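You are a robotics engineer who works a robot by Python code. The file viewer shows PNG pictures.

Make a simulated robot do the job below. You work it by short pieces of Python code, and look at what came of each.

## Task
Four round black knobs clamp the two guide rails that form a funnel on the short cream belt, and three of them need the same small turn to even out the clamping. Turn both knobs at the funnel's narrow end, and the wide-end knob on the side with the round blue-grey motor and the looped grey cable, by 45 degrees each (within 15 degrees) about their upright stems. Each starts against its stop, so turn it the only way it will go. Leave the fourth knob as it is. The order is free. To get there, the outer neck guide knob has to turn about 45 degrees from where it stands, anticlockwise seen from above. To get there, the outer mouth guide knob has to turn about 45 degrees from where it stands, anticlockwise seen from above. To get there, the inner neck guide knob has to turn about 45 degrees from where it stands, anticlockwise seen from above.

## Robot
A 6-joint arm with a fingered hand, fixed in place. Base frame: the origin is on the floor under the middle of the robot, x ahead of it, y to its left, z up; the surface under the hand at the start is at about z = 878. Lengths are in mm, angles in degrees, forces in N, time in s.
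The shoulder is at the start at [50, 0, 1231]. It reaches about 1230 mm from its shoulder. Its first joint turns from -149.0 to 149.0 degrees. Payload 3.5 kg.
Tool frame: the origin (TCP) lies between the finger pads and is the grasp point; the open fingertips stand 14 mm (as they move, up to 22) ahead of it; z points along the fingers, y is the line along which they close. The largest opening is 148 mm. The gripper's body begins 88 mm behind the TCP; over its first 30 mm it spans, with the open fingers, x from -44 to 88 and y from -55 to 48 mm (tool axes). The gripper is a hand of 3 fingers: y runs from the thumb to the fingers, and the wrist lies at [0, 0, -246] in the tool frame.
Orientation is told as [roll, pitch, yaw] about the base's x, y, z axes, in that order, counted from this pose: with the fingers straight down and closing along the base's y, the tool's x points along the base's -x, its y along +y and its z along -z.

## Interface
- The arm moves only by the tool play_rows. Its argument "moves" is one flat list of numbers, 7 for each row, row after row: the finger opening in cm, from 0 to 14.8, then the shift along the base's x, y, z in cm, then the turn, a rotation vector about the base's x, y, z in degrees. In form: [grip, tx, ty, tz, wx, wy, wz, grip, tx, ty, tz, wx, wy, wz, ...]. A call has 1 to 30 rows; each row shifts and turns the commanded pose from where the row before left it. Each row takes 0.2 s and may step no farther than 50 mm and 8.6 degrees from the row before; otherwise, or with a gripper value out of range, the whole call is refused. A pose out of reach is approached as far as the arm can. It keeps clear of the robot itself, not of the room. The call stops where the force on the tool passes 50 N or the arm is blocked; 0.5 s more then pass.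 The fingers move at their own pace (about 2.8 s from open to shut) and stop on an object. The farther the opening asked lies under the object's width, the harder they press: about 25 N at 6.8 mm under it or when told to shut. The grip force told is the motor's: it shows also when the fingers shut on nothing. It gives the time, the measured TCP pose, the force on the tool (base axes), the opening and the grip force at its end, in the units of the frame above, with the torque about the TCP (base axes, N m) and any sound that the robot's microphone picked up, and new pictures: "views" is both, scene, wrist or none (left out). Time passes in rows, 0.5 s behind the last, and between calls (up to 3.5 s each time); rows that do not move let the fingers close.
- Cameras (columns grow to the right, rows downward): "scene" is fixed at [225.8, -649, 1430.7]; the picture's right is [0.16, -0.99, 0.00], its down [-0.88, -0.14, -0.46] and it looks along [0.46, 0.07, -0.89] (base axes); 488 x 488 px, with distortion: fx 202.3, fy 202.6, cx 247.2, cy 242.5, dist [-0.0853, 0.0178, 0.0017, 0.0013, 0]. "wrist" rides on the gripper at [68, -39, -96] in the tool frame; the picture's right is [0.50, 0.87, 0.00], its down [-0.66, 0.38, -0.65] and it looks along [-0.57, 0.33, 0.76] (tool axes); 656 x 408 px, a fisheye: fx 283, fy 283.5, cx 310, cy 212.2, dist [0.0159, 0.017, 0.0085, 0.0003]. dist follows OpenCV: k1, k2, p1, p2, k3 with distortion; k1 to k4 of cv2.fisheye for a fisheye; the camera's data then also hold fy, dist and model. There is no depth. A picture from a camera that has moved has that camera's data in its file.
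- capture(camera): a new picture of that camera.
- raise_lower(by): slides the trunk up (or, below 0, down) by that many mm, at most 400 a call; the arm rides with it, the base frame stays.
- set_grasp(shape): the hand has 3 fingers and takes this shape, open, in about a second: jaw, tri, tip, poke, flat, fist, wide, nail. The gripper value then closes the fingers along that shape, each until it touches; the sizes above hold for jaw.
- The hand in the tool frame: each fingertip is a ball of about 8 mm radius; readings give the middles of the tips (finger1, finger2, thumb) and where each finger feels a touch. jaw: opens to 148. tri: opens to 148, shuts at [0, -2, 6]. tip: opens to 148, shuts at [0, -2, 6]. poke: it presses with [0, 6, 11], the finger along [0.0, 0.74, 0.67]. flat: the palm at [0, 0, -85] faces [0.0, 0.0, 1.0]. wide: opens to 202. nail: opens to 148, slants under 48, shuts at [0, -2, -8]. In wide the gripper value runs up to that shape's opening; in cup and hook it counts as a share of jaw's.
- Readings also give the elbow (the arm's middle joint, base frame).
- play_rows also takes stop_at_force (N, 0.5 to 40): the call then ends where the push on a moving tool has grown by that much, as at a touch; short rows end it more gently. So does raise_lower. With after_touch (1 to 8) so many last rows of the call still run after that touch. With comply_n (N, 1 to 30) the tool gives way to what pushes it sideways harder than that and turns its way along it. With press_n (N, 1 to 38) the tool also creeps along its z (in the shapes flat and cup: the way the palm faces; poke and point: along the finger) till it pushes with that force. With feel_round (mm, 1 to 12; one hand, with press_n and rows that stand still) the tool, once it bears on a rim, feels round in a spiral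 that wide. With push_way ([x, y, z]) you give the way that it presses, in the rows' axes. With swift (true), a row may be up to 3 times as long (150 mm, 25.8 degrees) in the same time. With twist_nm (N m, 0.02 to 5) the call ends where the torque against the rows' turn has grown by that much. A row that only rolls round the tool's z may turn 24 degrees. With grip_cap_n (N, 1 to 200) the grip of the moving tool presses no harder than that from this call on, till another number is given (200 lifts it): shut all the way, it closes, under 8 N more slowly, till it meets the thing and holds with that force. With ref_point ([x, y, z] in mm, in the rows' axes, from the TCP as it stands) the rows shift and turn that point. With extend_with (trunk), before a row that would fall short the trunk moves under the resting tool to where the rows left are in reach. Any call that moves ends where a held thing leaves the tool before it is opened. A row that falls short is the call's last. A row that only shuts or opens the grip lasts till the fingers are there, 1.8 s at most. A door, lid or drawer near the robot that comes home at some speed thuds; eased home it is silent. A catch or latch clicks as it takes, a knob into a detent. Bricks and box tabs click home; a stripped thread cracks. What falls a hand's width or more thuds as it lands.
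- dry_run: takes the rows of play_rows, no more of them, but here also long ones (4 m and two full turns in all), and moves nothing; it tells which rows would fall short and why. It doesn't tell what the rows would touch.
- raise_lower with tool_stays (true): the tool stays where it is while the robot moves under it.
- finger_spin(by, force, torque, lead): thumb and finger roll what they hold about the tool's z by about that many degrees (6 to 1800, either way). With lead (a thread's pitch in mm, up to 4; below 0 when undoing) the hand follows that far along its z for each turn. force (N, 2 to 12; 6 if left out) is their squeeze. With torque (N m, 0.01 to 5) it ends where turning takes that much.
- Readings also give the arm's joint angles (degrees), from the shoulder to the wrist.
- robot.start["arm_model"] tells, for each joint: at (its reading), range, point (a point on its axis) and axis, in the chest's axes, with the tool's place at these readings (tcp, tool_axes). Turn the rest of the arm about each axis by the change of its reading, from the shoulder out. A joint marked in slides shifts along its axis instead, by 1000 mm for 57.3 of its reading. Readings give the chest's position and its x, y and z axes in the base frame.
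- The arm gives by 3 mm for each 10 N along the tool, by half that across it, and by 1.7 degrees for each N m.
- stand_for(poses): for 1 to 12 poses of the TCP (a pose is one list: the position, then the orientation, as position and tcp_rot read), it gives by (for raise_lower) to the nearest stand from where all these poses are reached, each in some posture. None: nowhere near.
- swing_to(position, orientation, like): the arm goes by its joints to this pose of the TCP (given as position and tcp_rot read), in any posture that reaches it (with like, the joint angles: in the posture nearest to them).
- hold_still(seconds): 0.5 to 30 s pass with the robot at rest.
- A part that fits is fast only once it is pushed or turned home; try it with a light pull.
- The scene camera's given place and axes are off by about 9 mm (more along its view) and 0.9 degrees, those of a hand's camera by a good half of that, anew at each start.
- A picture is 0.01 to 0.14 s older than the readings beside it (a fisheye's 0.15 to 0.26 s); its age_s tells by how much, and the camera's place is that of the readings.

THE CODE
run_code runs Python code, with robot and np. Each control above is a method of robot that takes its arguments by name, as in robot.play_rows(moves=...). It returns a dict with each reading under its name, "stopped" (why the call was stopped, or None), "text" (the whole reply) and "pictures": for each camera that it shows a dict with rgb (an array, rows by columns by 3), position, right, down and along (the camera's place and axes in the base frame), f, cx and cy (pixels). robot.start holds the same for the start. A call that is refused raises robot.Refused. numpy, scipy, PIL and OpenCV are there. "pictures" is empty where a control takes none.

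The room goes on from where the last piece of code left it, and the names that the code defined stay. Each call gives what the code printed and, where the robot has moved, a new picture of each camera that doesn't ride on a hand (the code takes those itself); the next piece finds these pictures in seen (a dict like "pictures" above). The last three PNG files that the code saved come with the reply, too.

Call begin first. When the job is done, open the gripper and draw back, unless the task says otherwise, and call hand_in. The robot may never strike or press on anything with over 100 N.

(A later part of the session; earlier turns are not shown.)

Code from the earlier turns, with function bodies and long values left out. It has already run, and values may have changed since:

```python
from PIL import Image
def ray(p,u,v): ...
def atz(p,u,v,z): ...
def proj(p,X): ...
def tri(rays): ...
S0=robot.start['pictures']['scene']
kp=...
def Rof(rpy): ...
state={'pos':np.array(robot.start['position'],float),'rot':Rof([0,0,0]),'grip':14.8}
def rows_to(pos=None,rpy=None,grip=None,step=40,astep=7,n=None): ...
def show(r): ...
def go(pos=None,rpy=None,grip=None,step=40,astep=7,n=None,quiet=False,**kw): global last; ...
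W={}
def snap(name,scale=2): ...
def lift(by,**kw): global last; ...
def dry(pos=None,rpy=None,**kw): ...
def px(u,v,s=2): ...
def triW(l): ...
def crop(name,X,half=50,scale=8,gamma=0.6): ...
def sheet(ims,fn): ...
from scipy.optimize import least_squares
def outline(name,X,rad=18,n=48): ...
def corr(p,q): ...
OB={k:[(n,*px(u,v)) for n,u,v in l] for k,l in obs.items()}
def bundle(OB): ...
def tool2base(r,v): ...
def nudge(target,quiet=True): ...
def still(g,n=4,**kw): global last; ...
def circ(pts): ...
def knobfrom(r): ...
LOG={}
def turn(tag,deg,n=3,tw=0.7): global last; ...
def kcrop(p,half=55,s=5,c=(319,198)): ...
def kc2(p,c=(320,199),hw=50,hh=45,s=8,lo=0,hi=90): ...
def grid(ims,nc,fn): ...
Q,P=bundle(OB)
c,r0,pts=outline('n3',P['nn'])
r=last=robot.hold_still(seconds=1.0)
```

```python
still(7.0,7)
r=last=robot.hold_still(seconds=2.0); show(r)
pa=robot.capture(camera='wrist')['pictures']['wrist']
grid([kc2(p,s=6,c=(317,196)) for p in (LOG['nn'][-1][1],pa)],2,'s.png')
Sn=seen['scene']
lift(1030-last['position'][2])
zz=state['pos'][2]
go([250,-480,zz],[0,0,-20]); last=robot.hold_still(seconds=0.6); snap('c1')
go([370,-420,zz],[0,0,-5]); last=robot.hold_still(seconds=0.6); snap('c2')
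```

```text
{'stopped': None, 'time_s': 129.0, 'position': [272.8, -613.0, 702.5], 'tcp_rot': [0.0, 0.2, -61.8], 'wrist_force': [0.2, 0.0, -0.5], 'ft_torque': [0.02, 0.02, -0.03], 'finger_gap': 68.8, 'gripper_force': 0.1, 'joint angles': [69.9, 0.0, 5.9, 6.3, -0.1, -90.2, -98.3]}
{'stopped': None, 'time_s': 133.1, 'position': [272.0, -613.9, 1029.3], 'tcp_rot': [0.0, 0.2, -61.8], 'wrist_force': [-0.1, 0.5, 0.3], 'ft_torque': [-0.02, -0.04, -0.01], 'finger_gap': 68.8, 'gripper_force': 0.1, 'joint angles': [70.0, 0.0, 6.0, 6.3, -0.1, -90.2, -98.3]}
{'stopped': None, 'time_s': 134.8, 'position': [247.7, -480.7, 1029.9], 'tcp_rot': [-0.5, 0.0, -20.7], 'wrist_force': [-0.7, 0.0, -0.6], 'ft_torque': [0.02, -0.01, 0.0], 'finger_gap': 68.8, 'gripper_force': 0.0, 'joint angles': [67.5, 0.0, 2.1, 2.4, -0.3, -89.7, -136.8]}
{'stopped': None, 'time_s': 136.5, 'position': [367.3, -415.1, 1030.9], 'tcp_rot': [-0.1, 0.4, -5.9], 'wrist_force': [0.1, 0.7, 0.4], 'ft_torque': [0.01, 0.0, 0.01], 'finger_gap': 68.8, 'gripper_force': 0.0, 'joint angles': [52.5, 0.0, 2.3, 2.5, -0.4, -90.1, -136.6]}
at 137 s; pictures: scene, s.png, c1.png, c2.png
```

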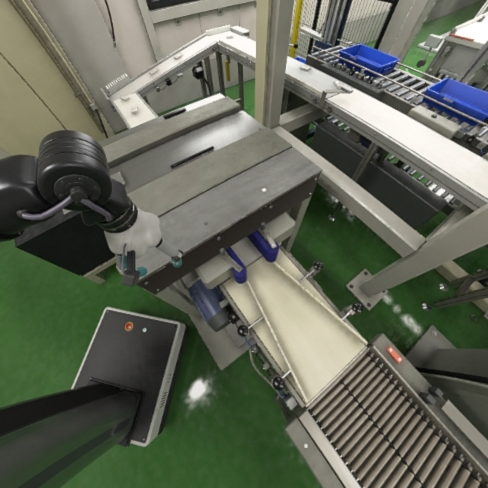

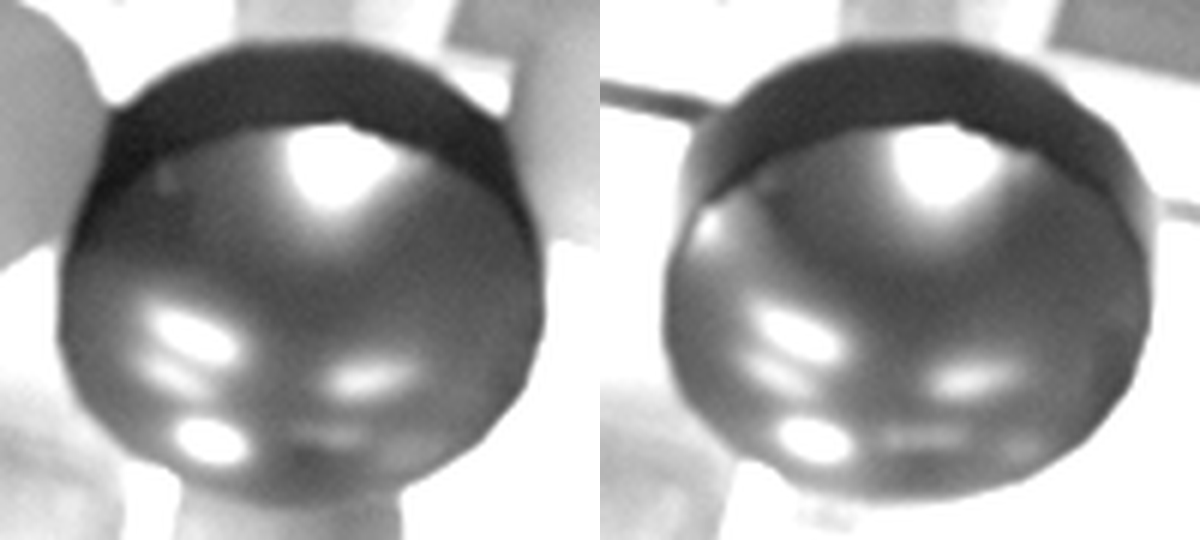

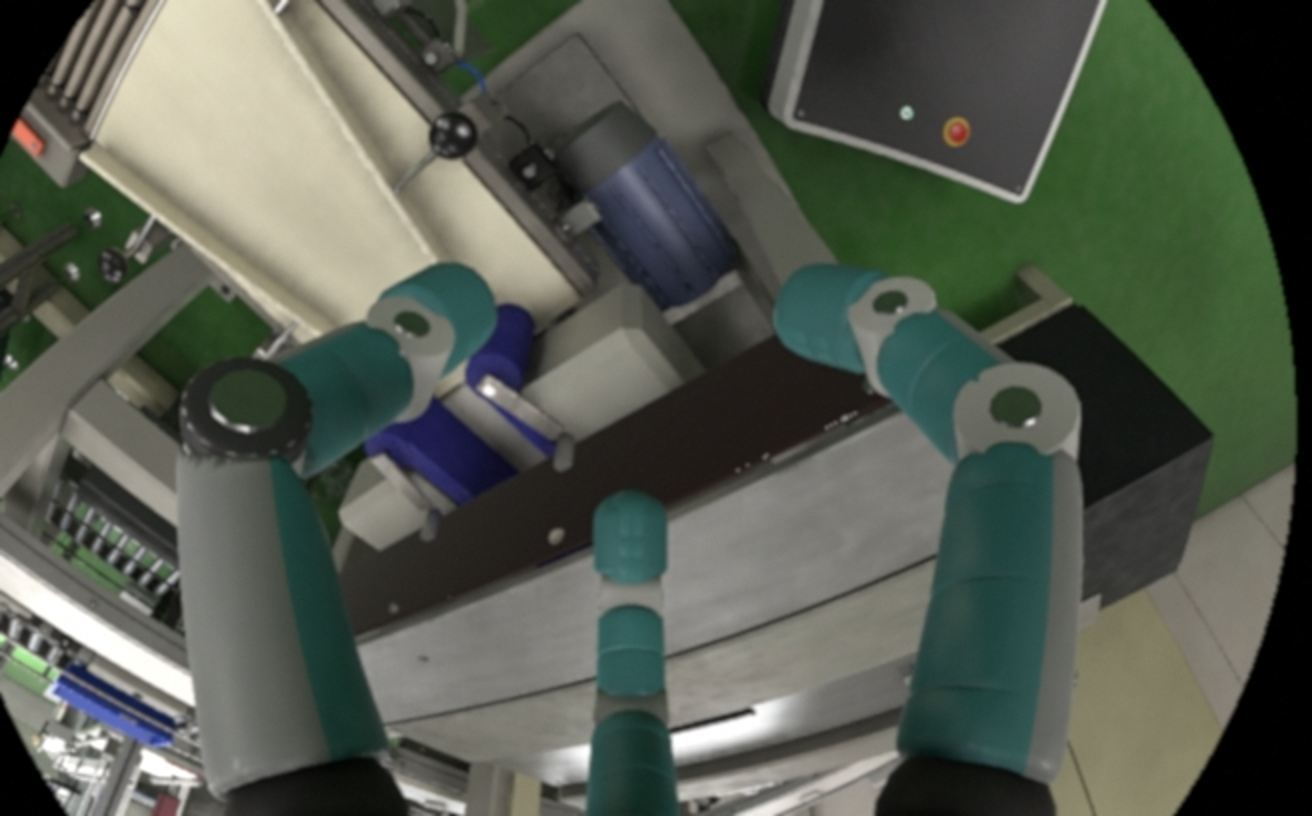

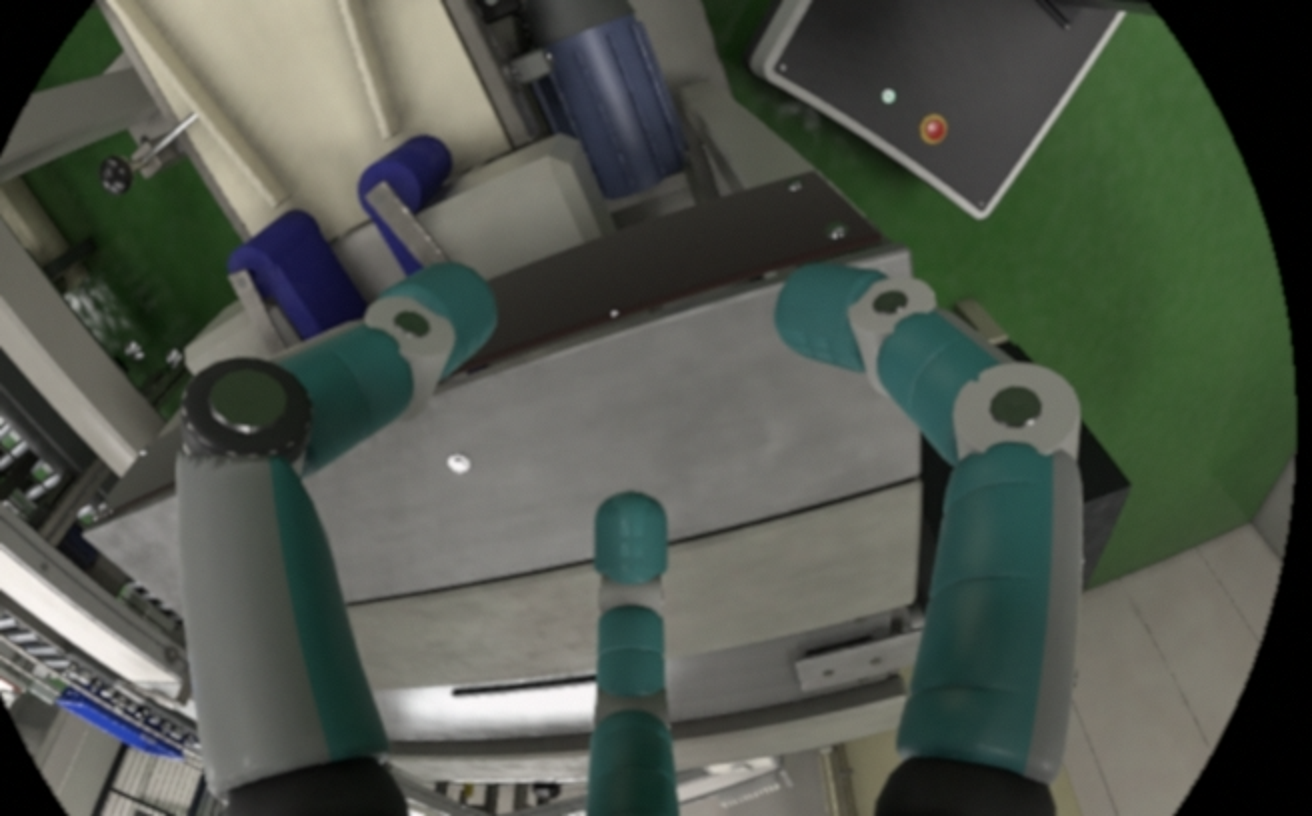

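```python
def triC(l): return tri([ray(corr(W[n],Q),*px(u,v)) for n,u,v in l])
scr,e=triC([('w1',1195,209),('w2',1216,374),('c2',458,463)]); print('top screw',scr,e)
# scene camera correction by the knobs
keys=['nn','nm','fn','fm']
f=least_squares(lambda q:np.r_[q[:3]/6,q[3:]/.6,np.ravel([proj(corr(S0,q),P[k])[0]-kp[k] for k in keys]+[proj(corr(S0,q),scr)[0]-[205.5,223]])/.5],np.zeros(6)); QS=f.x; print(QS.round(2),f.fun[6:].round(1))
SC=corr(S0,QS)
cor,e=tri([ray(corr(W['c2'],Q),*px(910,250)),ray(SC,133.5,283.5)]); print('corner',cor,e, atz(corr(W['c2'],Q),*px(910,250),scr[2]))
d=P['fn'][:2]-[50,0]; L=np.linalg.norm(d); d/=L; rel=cor[:2]-[50,0]
print('reach',L,'along',rel@d,'lateral',d[0]*rel[1]-d[1]*rel[0])
OB['fn']+=[('c2',*px(115,175))]; OB['nn']+=[('c1',*px(453,135))]; OB['fm']+=[('c1',*px(112,265))]
Q,P=bundle(OB)
go([330,-640,zz],[0,0,-70],quiet=True)
t=dry([P['fn'][0],P['fn'][1],zz],[0,0,-110])
if 'every row' in t: go([P['fn'][0],P['fn'][1],zz],[0,0,-110])
last=robot.hold_still(seconds=0.6); snap('f0')
```

```text
top screw [ 559.31767856 -447.54197424  884.41050455] [0.3977144642852983, 0.4563591827639504, 0.7079909109513841]
[-3.26 -1.98 -0.55  0.1  -0.61  0.29] [ 0.1 -0.2  0.3 -0.  -0.5  0.1  0.   0.4 -0.2 -0.4]
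corner [ 321.83649037 -317.8673603   928.16428007] [2.557511310303369, 2.5575113103034317] [ 328.56874046 -285.20490372  884.41050455]
reach 992.6641520703567 along 411.19295835613326 lateral 76.51854180408725
q [-1.78  0.19  0.27 -0.04 -0.51 -0.15] rms px 0.5495818497257029
nn [ 273.  -612.3  700.1]
nm [ 139.  -746.1  700.3]
fn [ 546.4 -859.3  702.1]
fm [  406.  -1001.9   701. ]
r1 [ 176.1 -784.7  659.8]
scr [ -22.1 -852.   640.7]
red [  272.1 -1150.1   649.9]
every row is in reach
fingertips at the last pose, as now bent (base frame): [[576.0, -831.0, 1024.0], [550.0, -900.0, 1024.0], [503.0, -842.0, 1024.0]]
{'stopped': None, 'time_s': 141.6, 'position': [543.3, -857.9, 1031.3], 'tcp_rot': [-0.5, 0.3, -111.0], 'wrist_force': [0.0, -0.2, 0.2], 'ft_torque': [0.0, 0.03, -0.01], 'finger_gap': 68.8, 'gripper_force': 0.1, 'joint angles': [60.1, 0.0, 15.7, 16.0, 0.0, -90.6, -39.1]}
at 142 s; pictures: scene, f0.png
```

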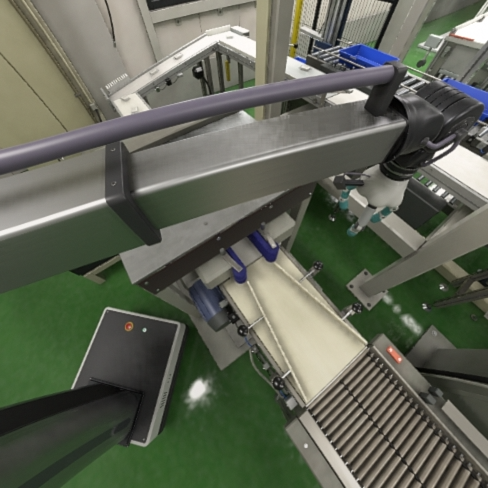

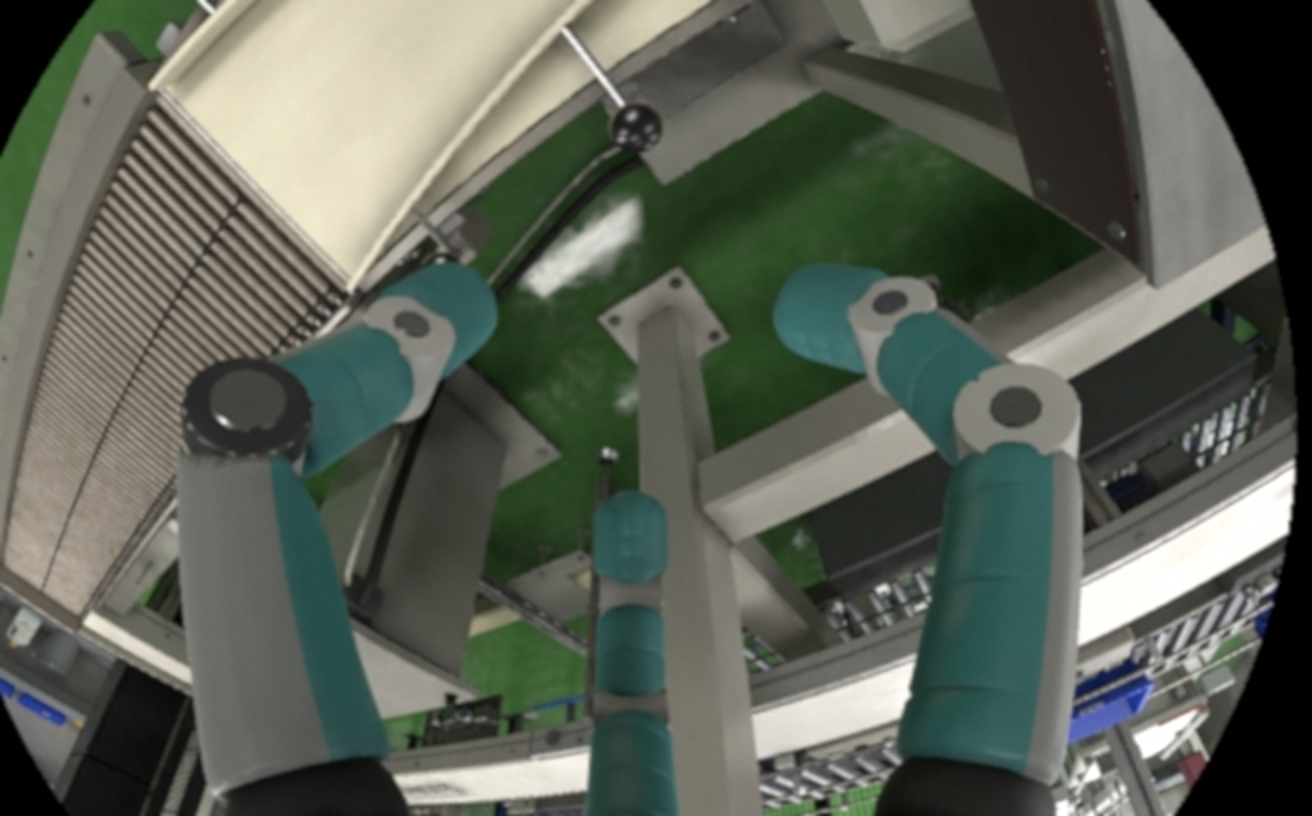

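```python
sc=seen['scene']
Image.fromarray(sc['rgb']).crop((60,110,220,270)).resize((960,960),Image.BICUBIC).save('s.png')
zc=last['chest position'][2]; a=np.radians(last['joint angles'][0]); dd=np.array([np.cos(a),-np.sin(a),0]); nn_=np.array([np.sin(a),np.cos(a),0])
def armpt(s,l,h): return np.array([50,0,zc])+s*dd+l*nn_+[0,0,h]
f=least_squares(lambda x:np.ravel(proj(SC,[armpt(x[0],x[1],x[2]),armpt(x[0],-x[1],x[2]),armpt(x[0],-x[1],-x[3])])-[[107,144],[106,199],[148,245]]),[450,40,40,40]); print(f.x,f.fun)
for X in (atz(SC,133.5,283.5,884),atz(corr(W['c2'],Q),*px(910,250),884)):
    print(X,(X-[50,0,0])@dd,(X-[50,0,0])@nn_)
```

```text
[579.24279621  36.83633235  39.19660172  37.47269748] [-0.88124067 -0.00737372  0.31503124  0.35912321  0.56241506 -0.53537211]
[ 328.6576957  -292.11069289  884.        ] 392.13725489054474 95.95385140697388
[ 328.21504675 -285.58979009  884.        ] 386.2636503786364 98.82071057705548
at 142 s; pictures: s.png
```

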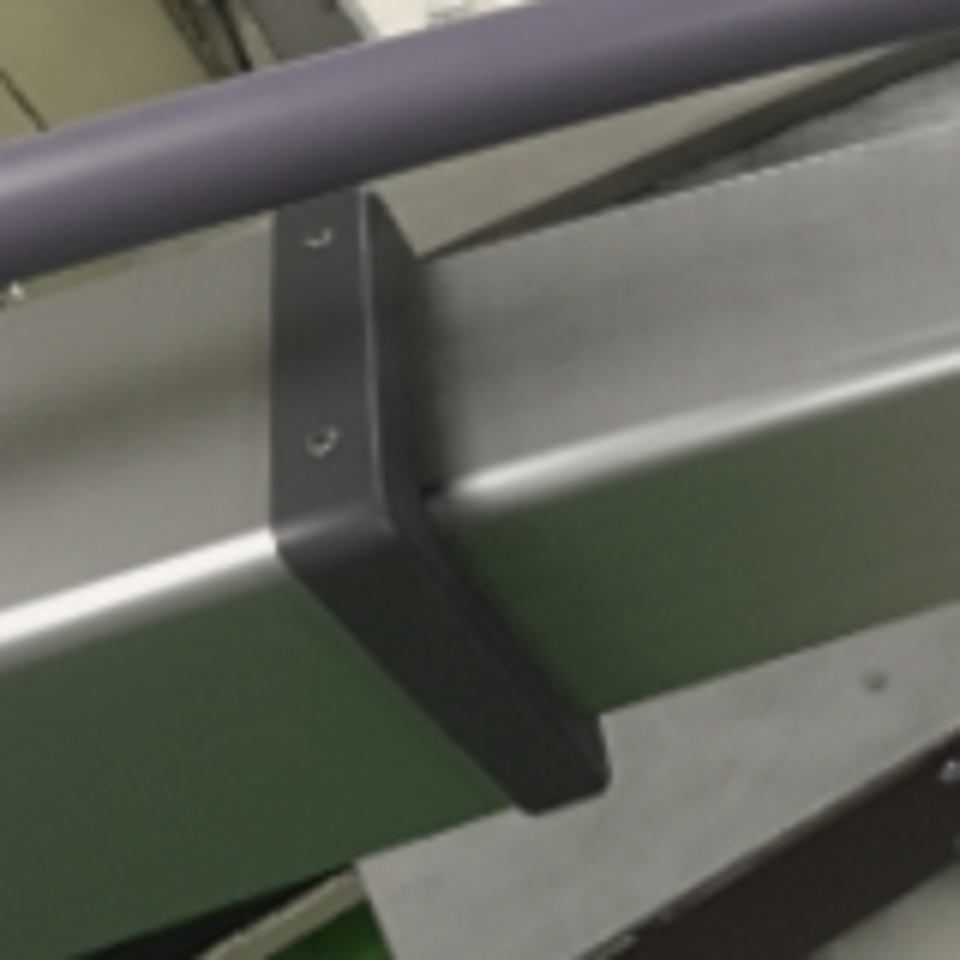

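```python
lift(850-last['position'][2])
lift(780-last['position'][2],stop_at_force=8)
last=robot.hold_still(seconds=0.6); snap('f1')
c,r0,pts=outline('f1',P['fn']); print(c,r0,proj(corr(W['f1'],Q),P['fn'])); OB['fn']+=[('f1',*c)]
lift(738-last['position'][2],stop_at_force=8)
last=robot.hold_still(seconds=0.6); snap('f2')
c,r0,pts=outline('f2',P['fn']); print(c,r0,proj(corr(W['f2'],Q),P['fn'])); OB['fn']+=[('f2',*c)]
Q,P=bundle(OB)
```

```text
{'stopped': None, 'time_s': 144.6, 'position': [544.1, -858.6, 847.4], 'tcp_rot': [-0.3, 0.3, -110.9], 'wrist_force': [0.3, 0.3, 1.1], 'ft_torque': [-0.02, -0.01, 0.03], 'finger_gap': 68.8, 'gripper_force': 0.1, 'joint angles': [60.1, 0.0, 15.7, 15.9, 0.0, -90.4, -39.2]}
{'stopped': None, 'time_s': 149.2, 'position': [543.9, -858.0, 781.8], 'tcp_rot': [-0.3, 0.3, -110.9], 'wrist_force': [0.6, 0.8, -0.6], 'ft_torque': [0.0, 0.02, 0.0], 'finger_gap': 68.8, 'gripper_force': 0.1, 'joint angles': [60.1, 0.0, 15.7, 15.9, 0.0, -90.4, -39.3]}
[322.24107978 128.83552954] 27.18094971782939 [[319.39616803 130.93701688]]
{'stopped': None, 'time_s': 153.0, 'position': [543.9, -859.9, 737.2], 'tcp_rot': [-0.3, 0.3, -110.9], 'wrist_force': [0.1, -0.1, 0.8], 'ft_torque': [0.01, 0.02, 0.03], 'finger_gap': 68.8, 'gripper_force': 0.0, 'joint angles': [60.1, 0.0, 15.7, 15.9, 0.0, -90.4, -39.3]}
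[323.40567989 160.79360687] 33.15360716100609 [[320.56361028 161.23823384]]
q [-2.09  0.06  0.24 -0.05 -0.41 -0.23] rms px 0.5816714657410418
nn [ 272.9 -612.1  700.2]
nm [ 139.  -746.2  700. ]
fn [ 547.8 -858.6  701.7]
fm [  406.8 -1001.6   700.9]
r1 [ 176.3 -784.7  659.5]
scr [ -21.4 -852.   641.2]
red [  273.1 -1149.9   649.9]
at 154 s; pictures: scene, f1.png, f2.png
```

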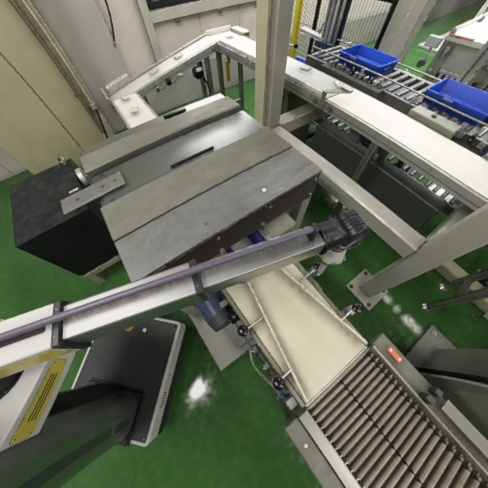

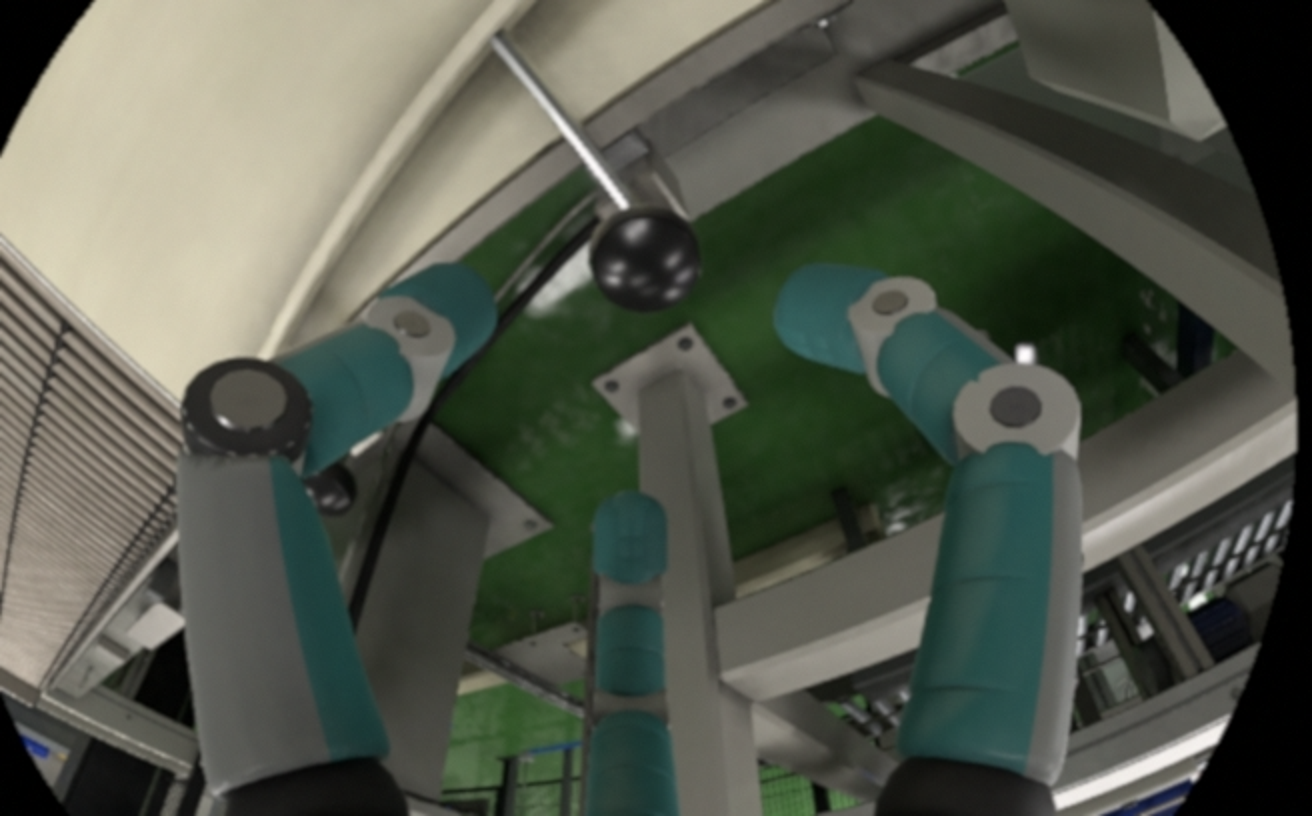

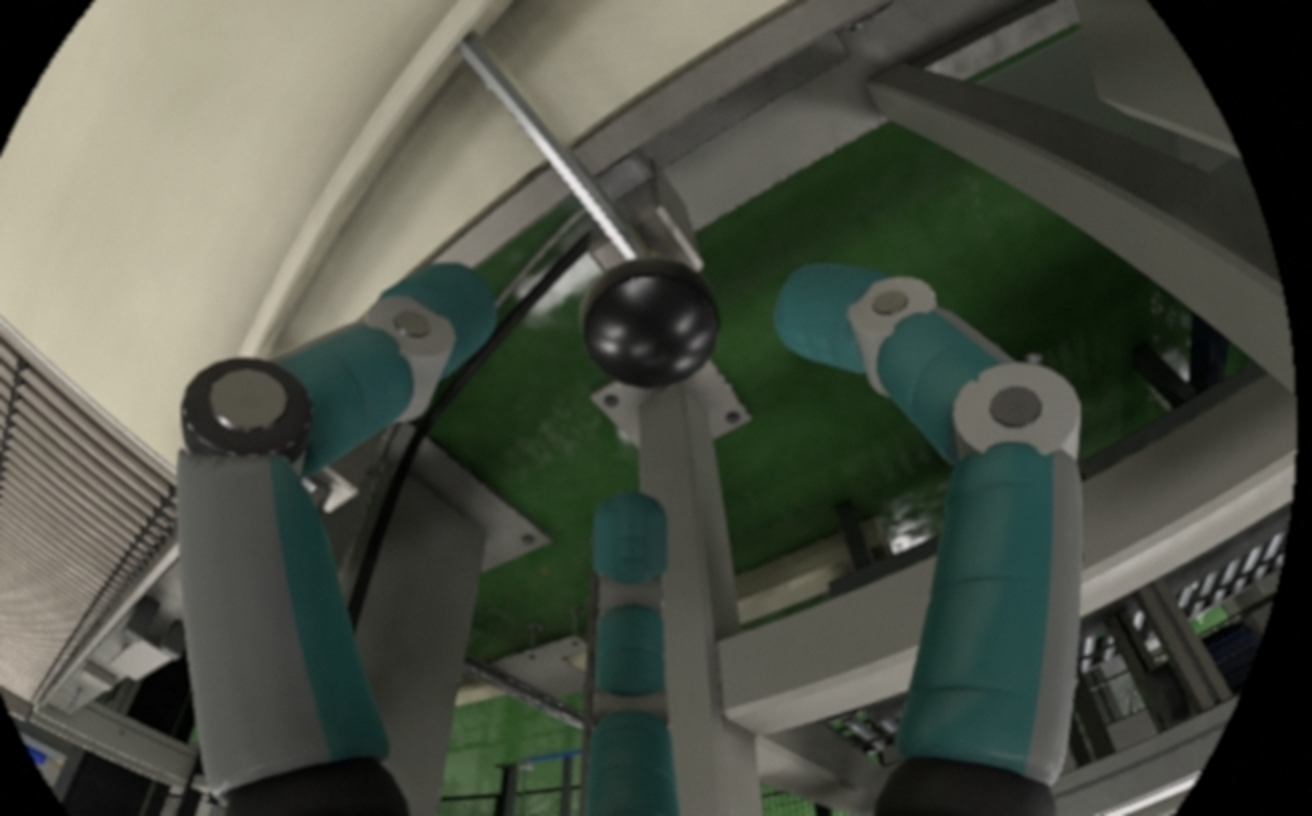

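```python
nudge([547.8,-859.3]); show(last)
lift(702.3-last['position'][2],stop_at_force=8)
last=robot.hold_still(seconds=0.6); snap('f3')
c,r0,pts=outline('f3',P['fn']); print(c,r0)
still(4.6,4); still(0,8,grip_cap_n=6)
r=last=robot.hold_still(seconds=1.0); show(r); K=knobfrom(r)
```

```text
{'stopped': None, 'time_s': 154.1, 'position': [547.2, -857.8, 739.3], 'tcp_rot': [-0.3, 0.3, -110.9], 'wrist_force': [0.1, -0.2, -1.1], 'ft_torque': [-0.01, 0.02, 0.0], 'finger_gap': 68.8, 'gripper_force': 0.2, 'joint angles': [59.9, 0.0, 15.7, 15.9, 0.0, -90.4, -39.0]}
{'stopped': None, 'time_s': 157.0, 'position': [547.9, -858.2, 701.3], 'tcp_rot': [-0.3, 0.3, -110.9], 'wrist_force': [0.6, 1.2, -0.5], 'ft_torque': [0.03, -0.01, 0.0], 'finger_gap': 68.8, 'gripper_force': 0.1, 'joint angles': [59.9, 0.0, 15.7, 15.9, 0.0, -90.4, -39.0]}
[319.71340214 205.34588635] 40.62638646292586
{'stopped': None, 'time_s': 162.6, 'position': [548.1, -858.4, 701.1], 'tcp_rot': [-0.4, 0.2, -111.0], 'wrist_force': [-0.2, -0.1, 0.2], 'ft_torque': [-0.04, 0.01, -0.06], 'finger_gap': 34.5, 'gripper_force': 4.7, 'joint angles': [59.9, 0.0, 15.8, 15.9, 0.0, -90.4, -39.0]}
tips centre [-1.2  1.9] 25.7 -> [ 549.4 -860.2  695.1] touch [[17.0, 10.8, 3.4], [-18.5, 11.9, 3.0], [-0.1, -17.5, 2.8]] F [-0.24, -0.36, 0.18] T [-0.04, 0.01, -0.06]
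at 163 s; pictures: scene, f3.png
```

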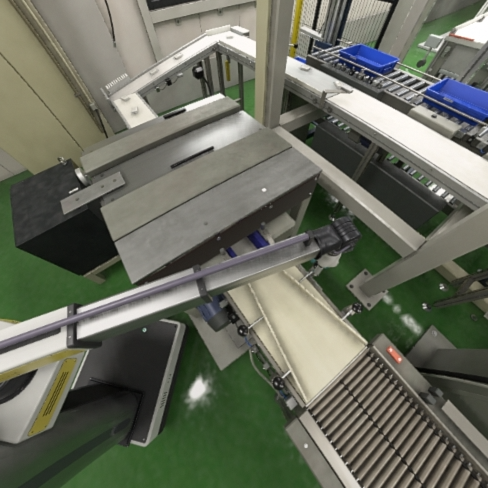

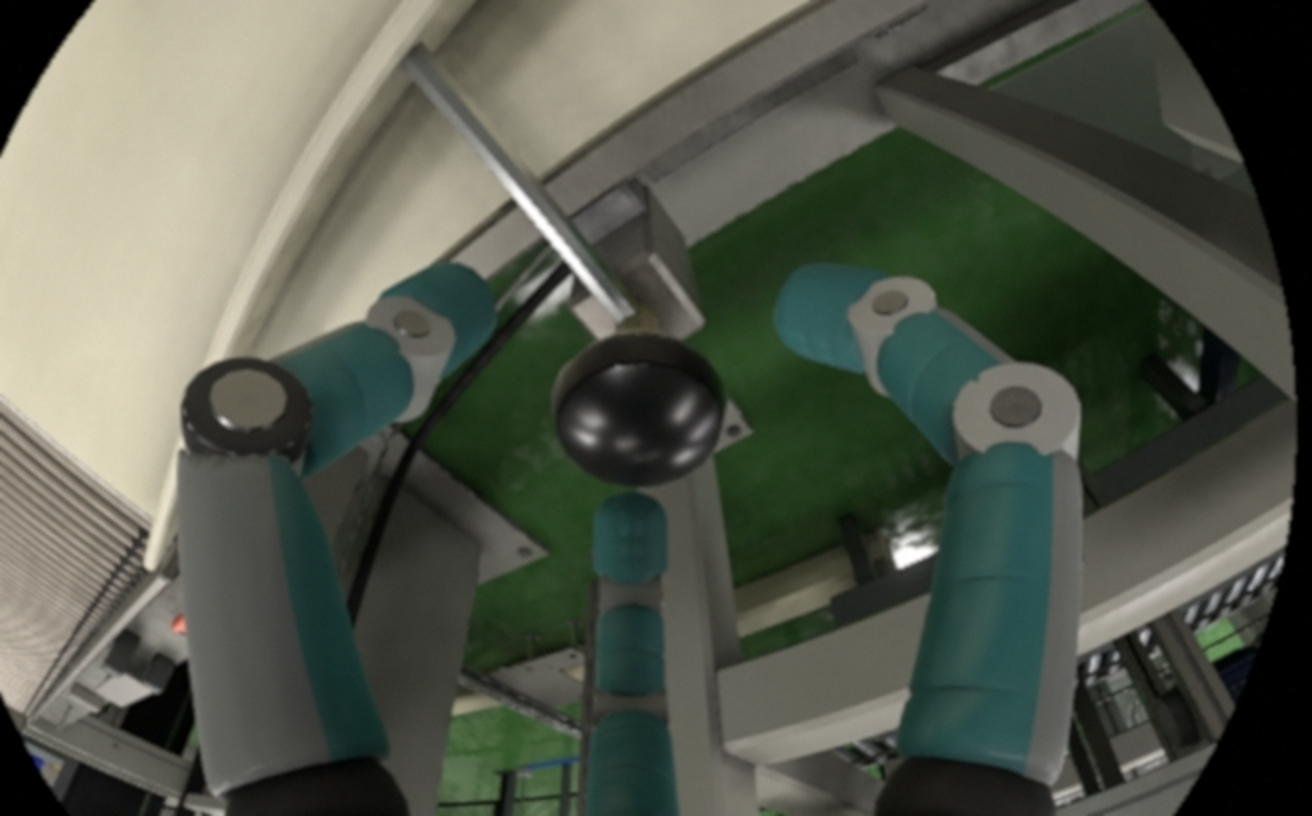

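```python
still(5.5,4)
lift(2.2)
go(state['pos']+[1.0,-1.5,0])
still(4.6,2); still(0,8,grip_cap_n=6)
r=last=robot.hold_still(seconds=1.0); show(r); K=knobfrom(r)
```

```text
{'stopped': None, 'time_s': 165.1, 'position': [547.1, -858.0, 702.5], 'tcp_rot': [-0.3, 0.2, -110.9], 'wrist_force': [-0.3, -0.2, 0.7], 'ft_torque': [-0.04, -0.03, -0.02], 'finger_gap': 53.6, 'gripper_force': 0.1, 'joint angles': [59.9, 0.0, 15.8, 15.9, 0.0, -90.4, -39.0]}
{'stopped': None, 'time_s': 165.7, 'position': [548.1, -858.3, 703.3], 'tcp_rot': [-0.1, -0.1, -110.9], 'wrist_force': [-0.2, 1.3, -0.4], 'ft_torque': [-0.02, -0.01, 0.03], 'finger_gap': 53.6, 'gripper_force': 0.0, 'joint angles': [59.8, 0.0, 15.8, 15.9, -0.2, -90.0, -39.0]}
{'stopped': None, 'time_s': 170.2, 'position': [548.1, -858.4, 703.2], 'tcp_rot': [-0.1, -0.1, -110.9], 'wrist_force': [0.9, -0.8, 0.1], 'ft_torque': [-0.03, 0.01, 0.0], 'finger_gap': 36.5, 'gripper_force': 4.3, 'joint angles': [59.8, 0.0, 15.8, 15.9, -0.2, -90.0, -39.0]}
tips centre [-0.2 -0.1] 26.6 -> [ 547.9 -858.5  697.2] touch [[17.3, 9.1, 5.5], [-18.0, 10.4, 5.4], [0.7, -19.0, 5.6]] F [-0.03, -0.56, -0.17] T [-0.03, 0.01, 0.0]
at 170 s; pictures: scene
```

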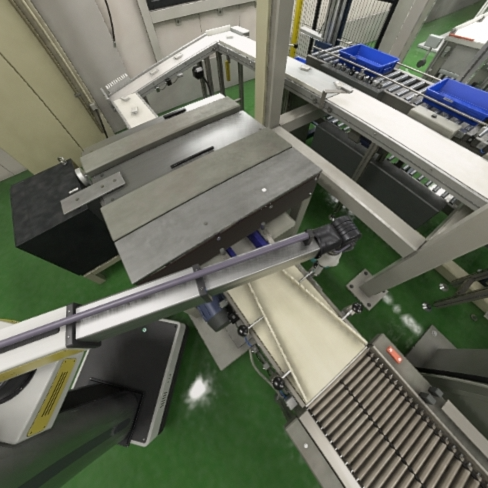

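```python
still(0,5,grip_cap_n=20)
r=last=robot.hold_still(seconds=1.0); show(r); K=knobfrom(r)
LOG['fn']=[(last,robot.capture(camera='wrist')['pictures']['wrist'])]
for i in range(3):
    if turn('fn',5): break
grid([kc2(p,c=(317,198)) for r,p in LOG['fn']],2,'s.png')
```

```text
{'stopped': None, 'time_s': 172.2, 'position': [548.2, -858.5, 703.1], 'tcp_rot': [-0.1, -0.1, -110.9], 'wrist_force': [-0.1, -0.4, -0.6], 'ft_torque': [-0.01, 0.03, 0.03], 'finger_gap': 35.7, 'gripper_force': 14.0, 'joint angles': [59.8, 0.0, 15.8, 15.9, -0.2, -90.0, -39.0]}
tips centre [-0.8 -0.3] 25.2 -> [ 547.6 -859.2  697.1] touch [[16.9, 9.9, 6.1], [-18.4, 8.9, 6.0], [-0.2, -18.8, 6.4]] F [0.11, -0.35, 0.07] T [-0.01, 0.03, 0.03]
yaw -106.3 pos [548.3, -857.9, 703.2] T [-0.01, 0.01, -0.22] [-0.03, -0.02, -0.19] F [-0.14, 1.16, 0.12] gap 36.1 20.0 touch [[15.4, 10.1, 6.3], [-18.7, 9.0, 5.2], [0.7, -18.9, 6.5]] []
yaw -101.2 pos [548.2, -857.9, 703.2] T [0.0, -0.02, -0.35] [-0.02, 0.0, -0.28] F [0.22, 0.22, 0.24] gap 36.1 20.1 touch [[16.4, 9.7, 5.2], [-18.7, 9.0, 6.3], [0.2, -18.4, 6.0]] []
yaw -96.4 pos [547.8, -858.3, 703.2] T [0.0, -0.04, -0.33] [0.03, -0.03, -0.26] F [0.92, 0.8, -0.24] gap 35.7 20.0 touch [[17.5, 9.9, 6.0], [-18.0, 9.9, 6.0], [-0.1, -18.3, 5.9]] []
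at 177 s; pictures: scene, s.png
```

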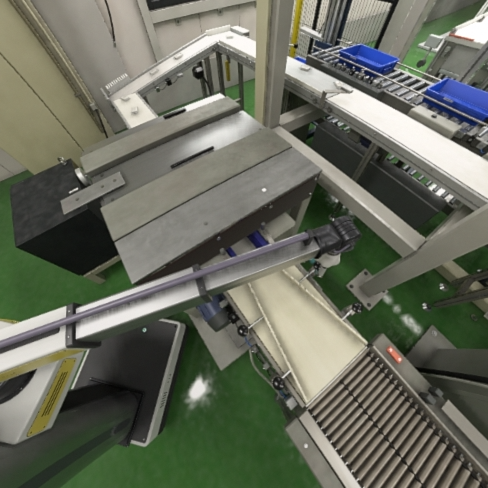

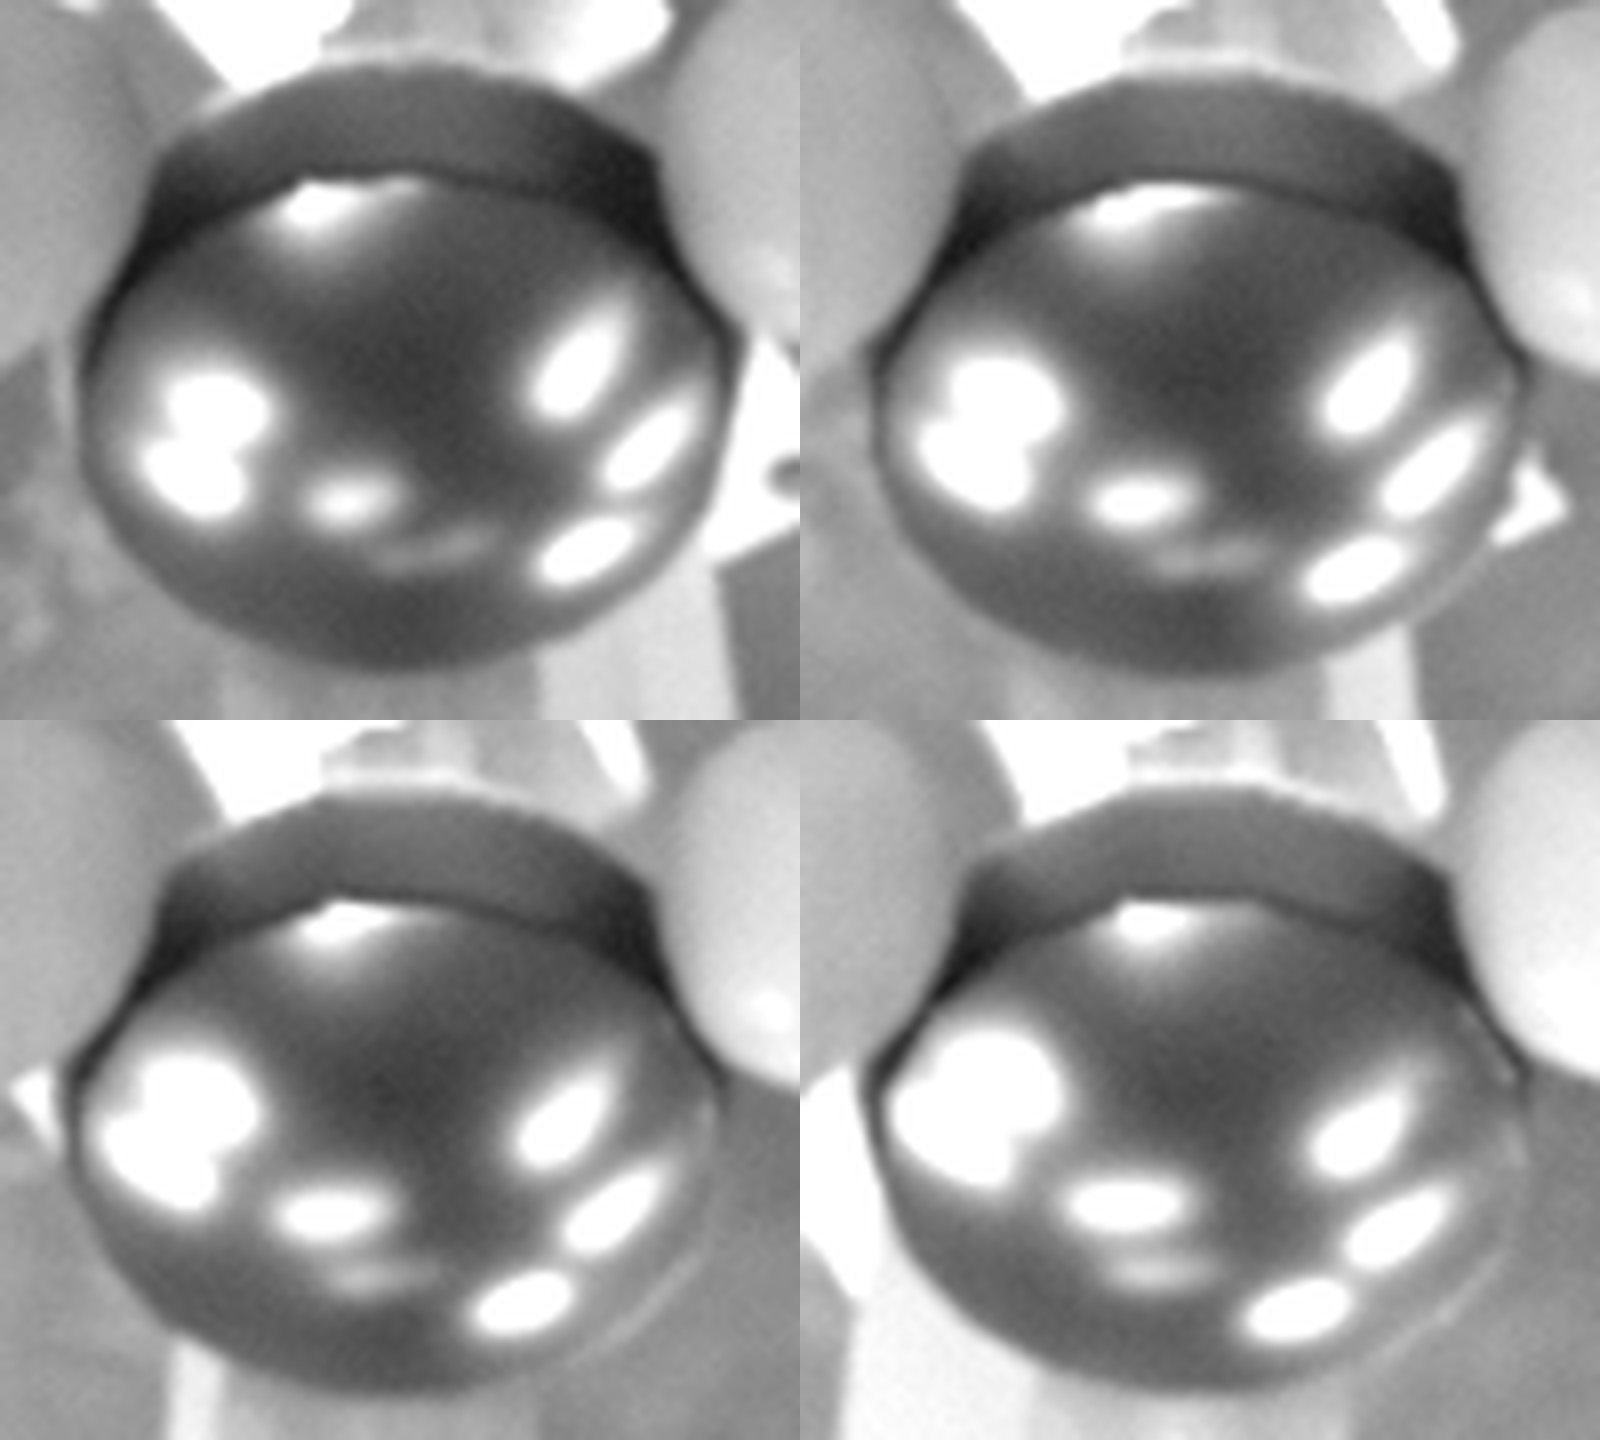

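```python
for i in range(6):
    if turn('fn',5.8): break
grid([kc2(p,s=5,c=(317,198)) for r,p in LOG['fn'][1:]],3,'s.png')
```

```text
yaw -90.7 pos [547.8, -858.6, 703.3] T [0.03, -0.02, -0.31] [0.01, -0.02, -0.26] F [0.57, 0.35, -0.19] gap 35.7 20.1 touch [[17.0, 10.3, 6.0], [-18.4, 9.5, 6.0], [-0.4, -19.3, 5.7]] []
yaw -84.7 pos [547.8, -858.6, 703.3] T [-0.02, 0.0, -0.28] [-0.06, 0.01, -0.27] F [-0.07, 0.05, -0.2] gap 35.7 19.5 touch [[17.2, 9.4, 5.9], [-18.1, 9.9, 5.6], [0.0, -19.3, 5.6]] []
yaw -79.1 pos [547.9, -858.7, 703.4] T [-0.02, 0.01, -0.32] [0.02, 0.0, -0.29] F [-0.54, 0.55, 0.2] gap 35.6 20.1 touch [[16.7, 9.4, 6.4], [-17.6, 9.9, 6.3], [-0.2, -19.4, 5.8]] []
yaw -73.1 pos [547.7, -858.7, 703.4] T [0.0, -0.03, -0.28] [0.04, -0.02, -0.29] F [-0.04, 0.65, 0.09] gap 35.6 20.2 touch [[17.1, 10.1, 6.1], [-18.4, 9.9, 5.7], [0.2, -18.5, 5.9]] []
yaw -67.6 pos [547.7, -858.8, 703.4] T [0.04, -0.04, -0.29] [-0.02, -0.02, -0.26] F [-0.56, 0.79, 0.04] gap 35.6 20.4 touch [[17.4, 9.9, 6.4], [-17.4, 9.9, 5.8], [-0.3, -18.6, 5.8]] []
yaw -61.6 pos [547.6, -858.8, 703.4] T [0.04, -0.01, -0.28] [0.01, -0.02, -0.28] F [0.42, 0.2, 0.28] gap 35.6 20.3 touch [[17.4, 10.2, 6.0], [-17.7, 9.8, 6.3], [0.6, -18.7, 6.0]] []
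at 187 s; pictures: scene, s.png
```

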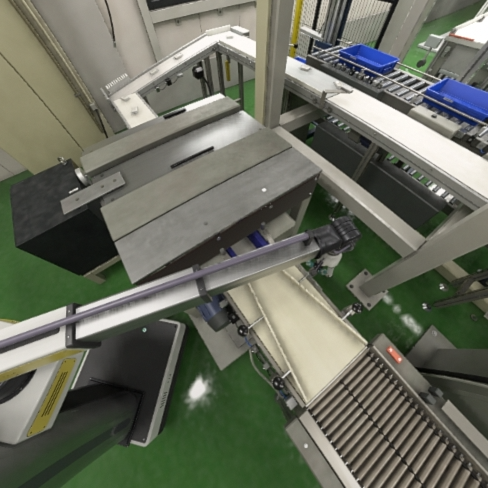

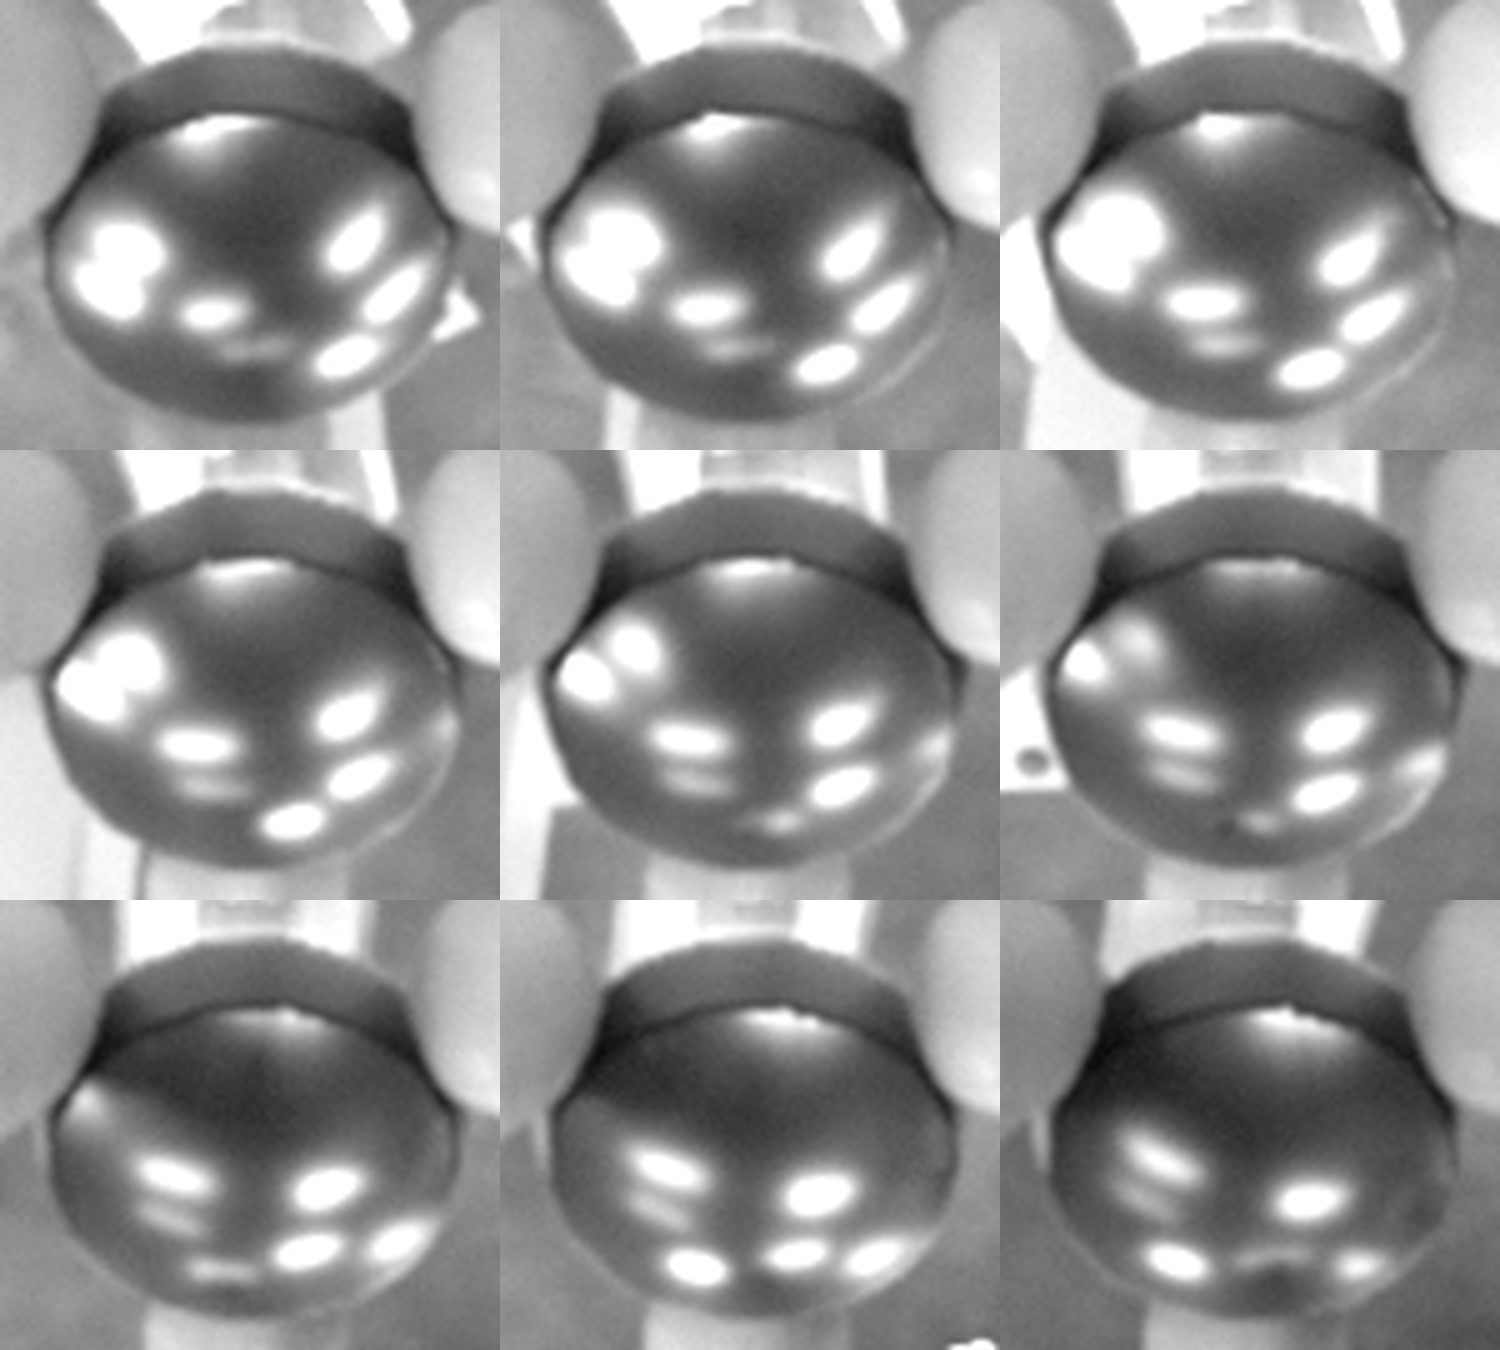

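```python
still(7.0,7)
r=last=robot.hold_still(seconds=2.0); show(r)
pa=robot.capture(camera='wrist')['pictures']['wrist']
grid([kc2(p,s=6,c=(317,198)) for p in (LOG['fn'][-1][1],pa)],2,'s.png')
lift(1030-last['position'][2])
zz=state['pos'][2]
go([290,-620,zz],[0,0,-90],grip=14.8,grip_cap_n=200); last=robot.hold_still(seconds=1.0); snap('end')
go([560,-330,zz],[0,0,-45]); last=robot.hold_still(seconds=0.6); show(last)
```

```text
{'stopped': None, 'time_s': 191.3, 'position': [547.1, -859.2, 703.3], 'tcp_rot': [0.0, -0.2, -61.2], 'wrist_force': [0.2, -0.3, 0.9], 'ft_torque': [0.0, 0.01, 0.02], 'finger_gap': 69.5, 'gripper_force': 0.2, 'joint angles': [59.9, 0.0, 15.7, 15.9, -0.1, -89.8, -88.8]}
{'stopped': None, 'time_s': 195.4, 'position': [547.5, -859.3, 1030.6], 'tcp_rot': [0.0, -0.2, -61.2], 'wrist_force': [-0.1, 0.6, 0.7], 'ft_torque': [-0.01, 0.01, 0.01], 'finger_gap': 69.5, 'gripper_force': 0.1, 'joint angles': [59.9, 0.0, 15.7, 15.9, -0.1, -89.8, -88.8]}
{'stopped': None, 'time_s': 197.7, 'position': [285.6, -616.2, 1029.1], 'tcp_rot': [0.0, -0.3, -90.8], 'wrist_force': [-0.5, 0.6, 0.4], 'ft_torque': [0.03, -0.03, -0.01], 'finger_gap': 147.5, 'gripper_force': 0.0, 'joint angles': [69.0, 0.0, 6.2, 6.3, -0.1, -89.6, -68.1]}
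{'stopped': None, 'time_s': 201.2, 'position': [556.7, -328.3, 1029.4], 'tcp_rot': [-0.3, 0.0, -45.8], 'wrist_force': [-0.5, -0.1, -0.2], 'ft_torque': [0.0, 0.0, 0.0], 'finger_gap': 147.5, 'gripper_force': 0.0, 'joint angles': [32.9, 0.0, 4.7, 4.8, -0.3, -90.0, -77.1]}
{'stopped': None, 'time_s': 201.8, 'position': [556.7, -328.3, 1029.4], 'tcp_rot': [-0.2, 0.0, -45.8], 'wrist_force': [-0.5, -0.1, -0.2], 'ft_torque': [-0.01, 0.03, -0.02], 'finger_gap': 147.5, 'gripper_force': 0.1, 'joint angles': [32.9, 0.0, 4.6, 4.7, -0.2, -90.0, -77.1]}
at 202 s; pictures: scene, s.png, end.png
```

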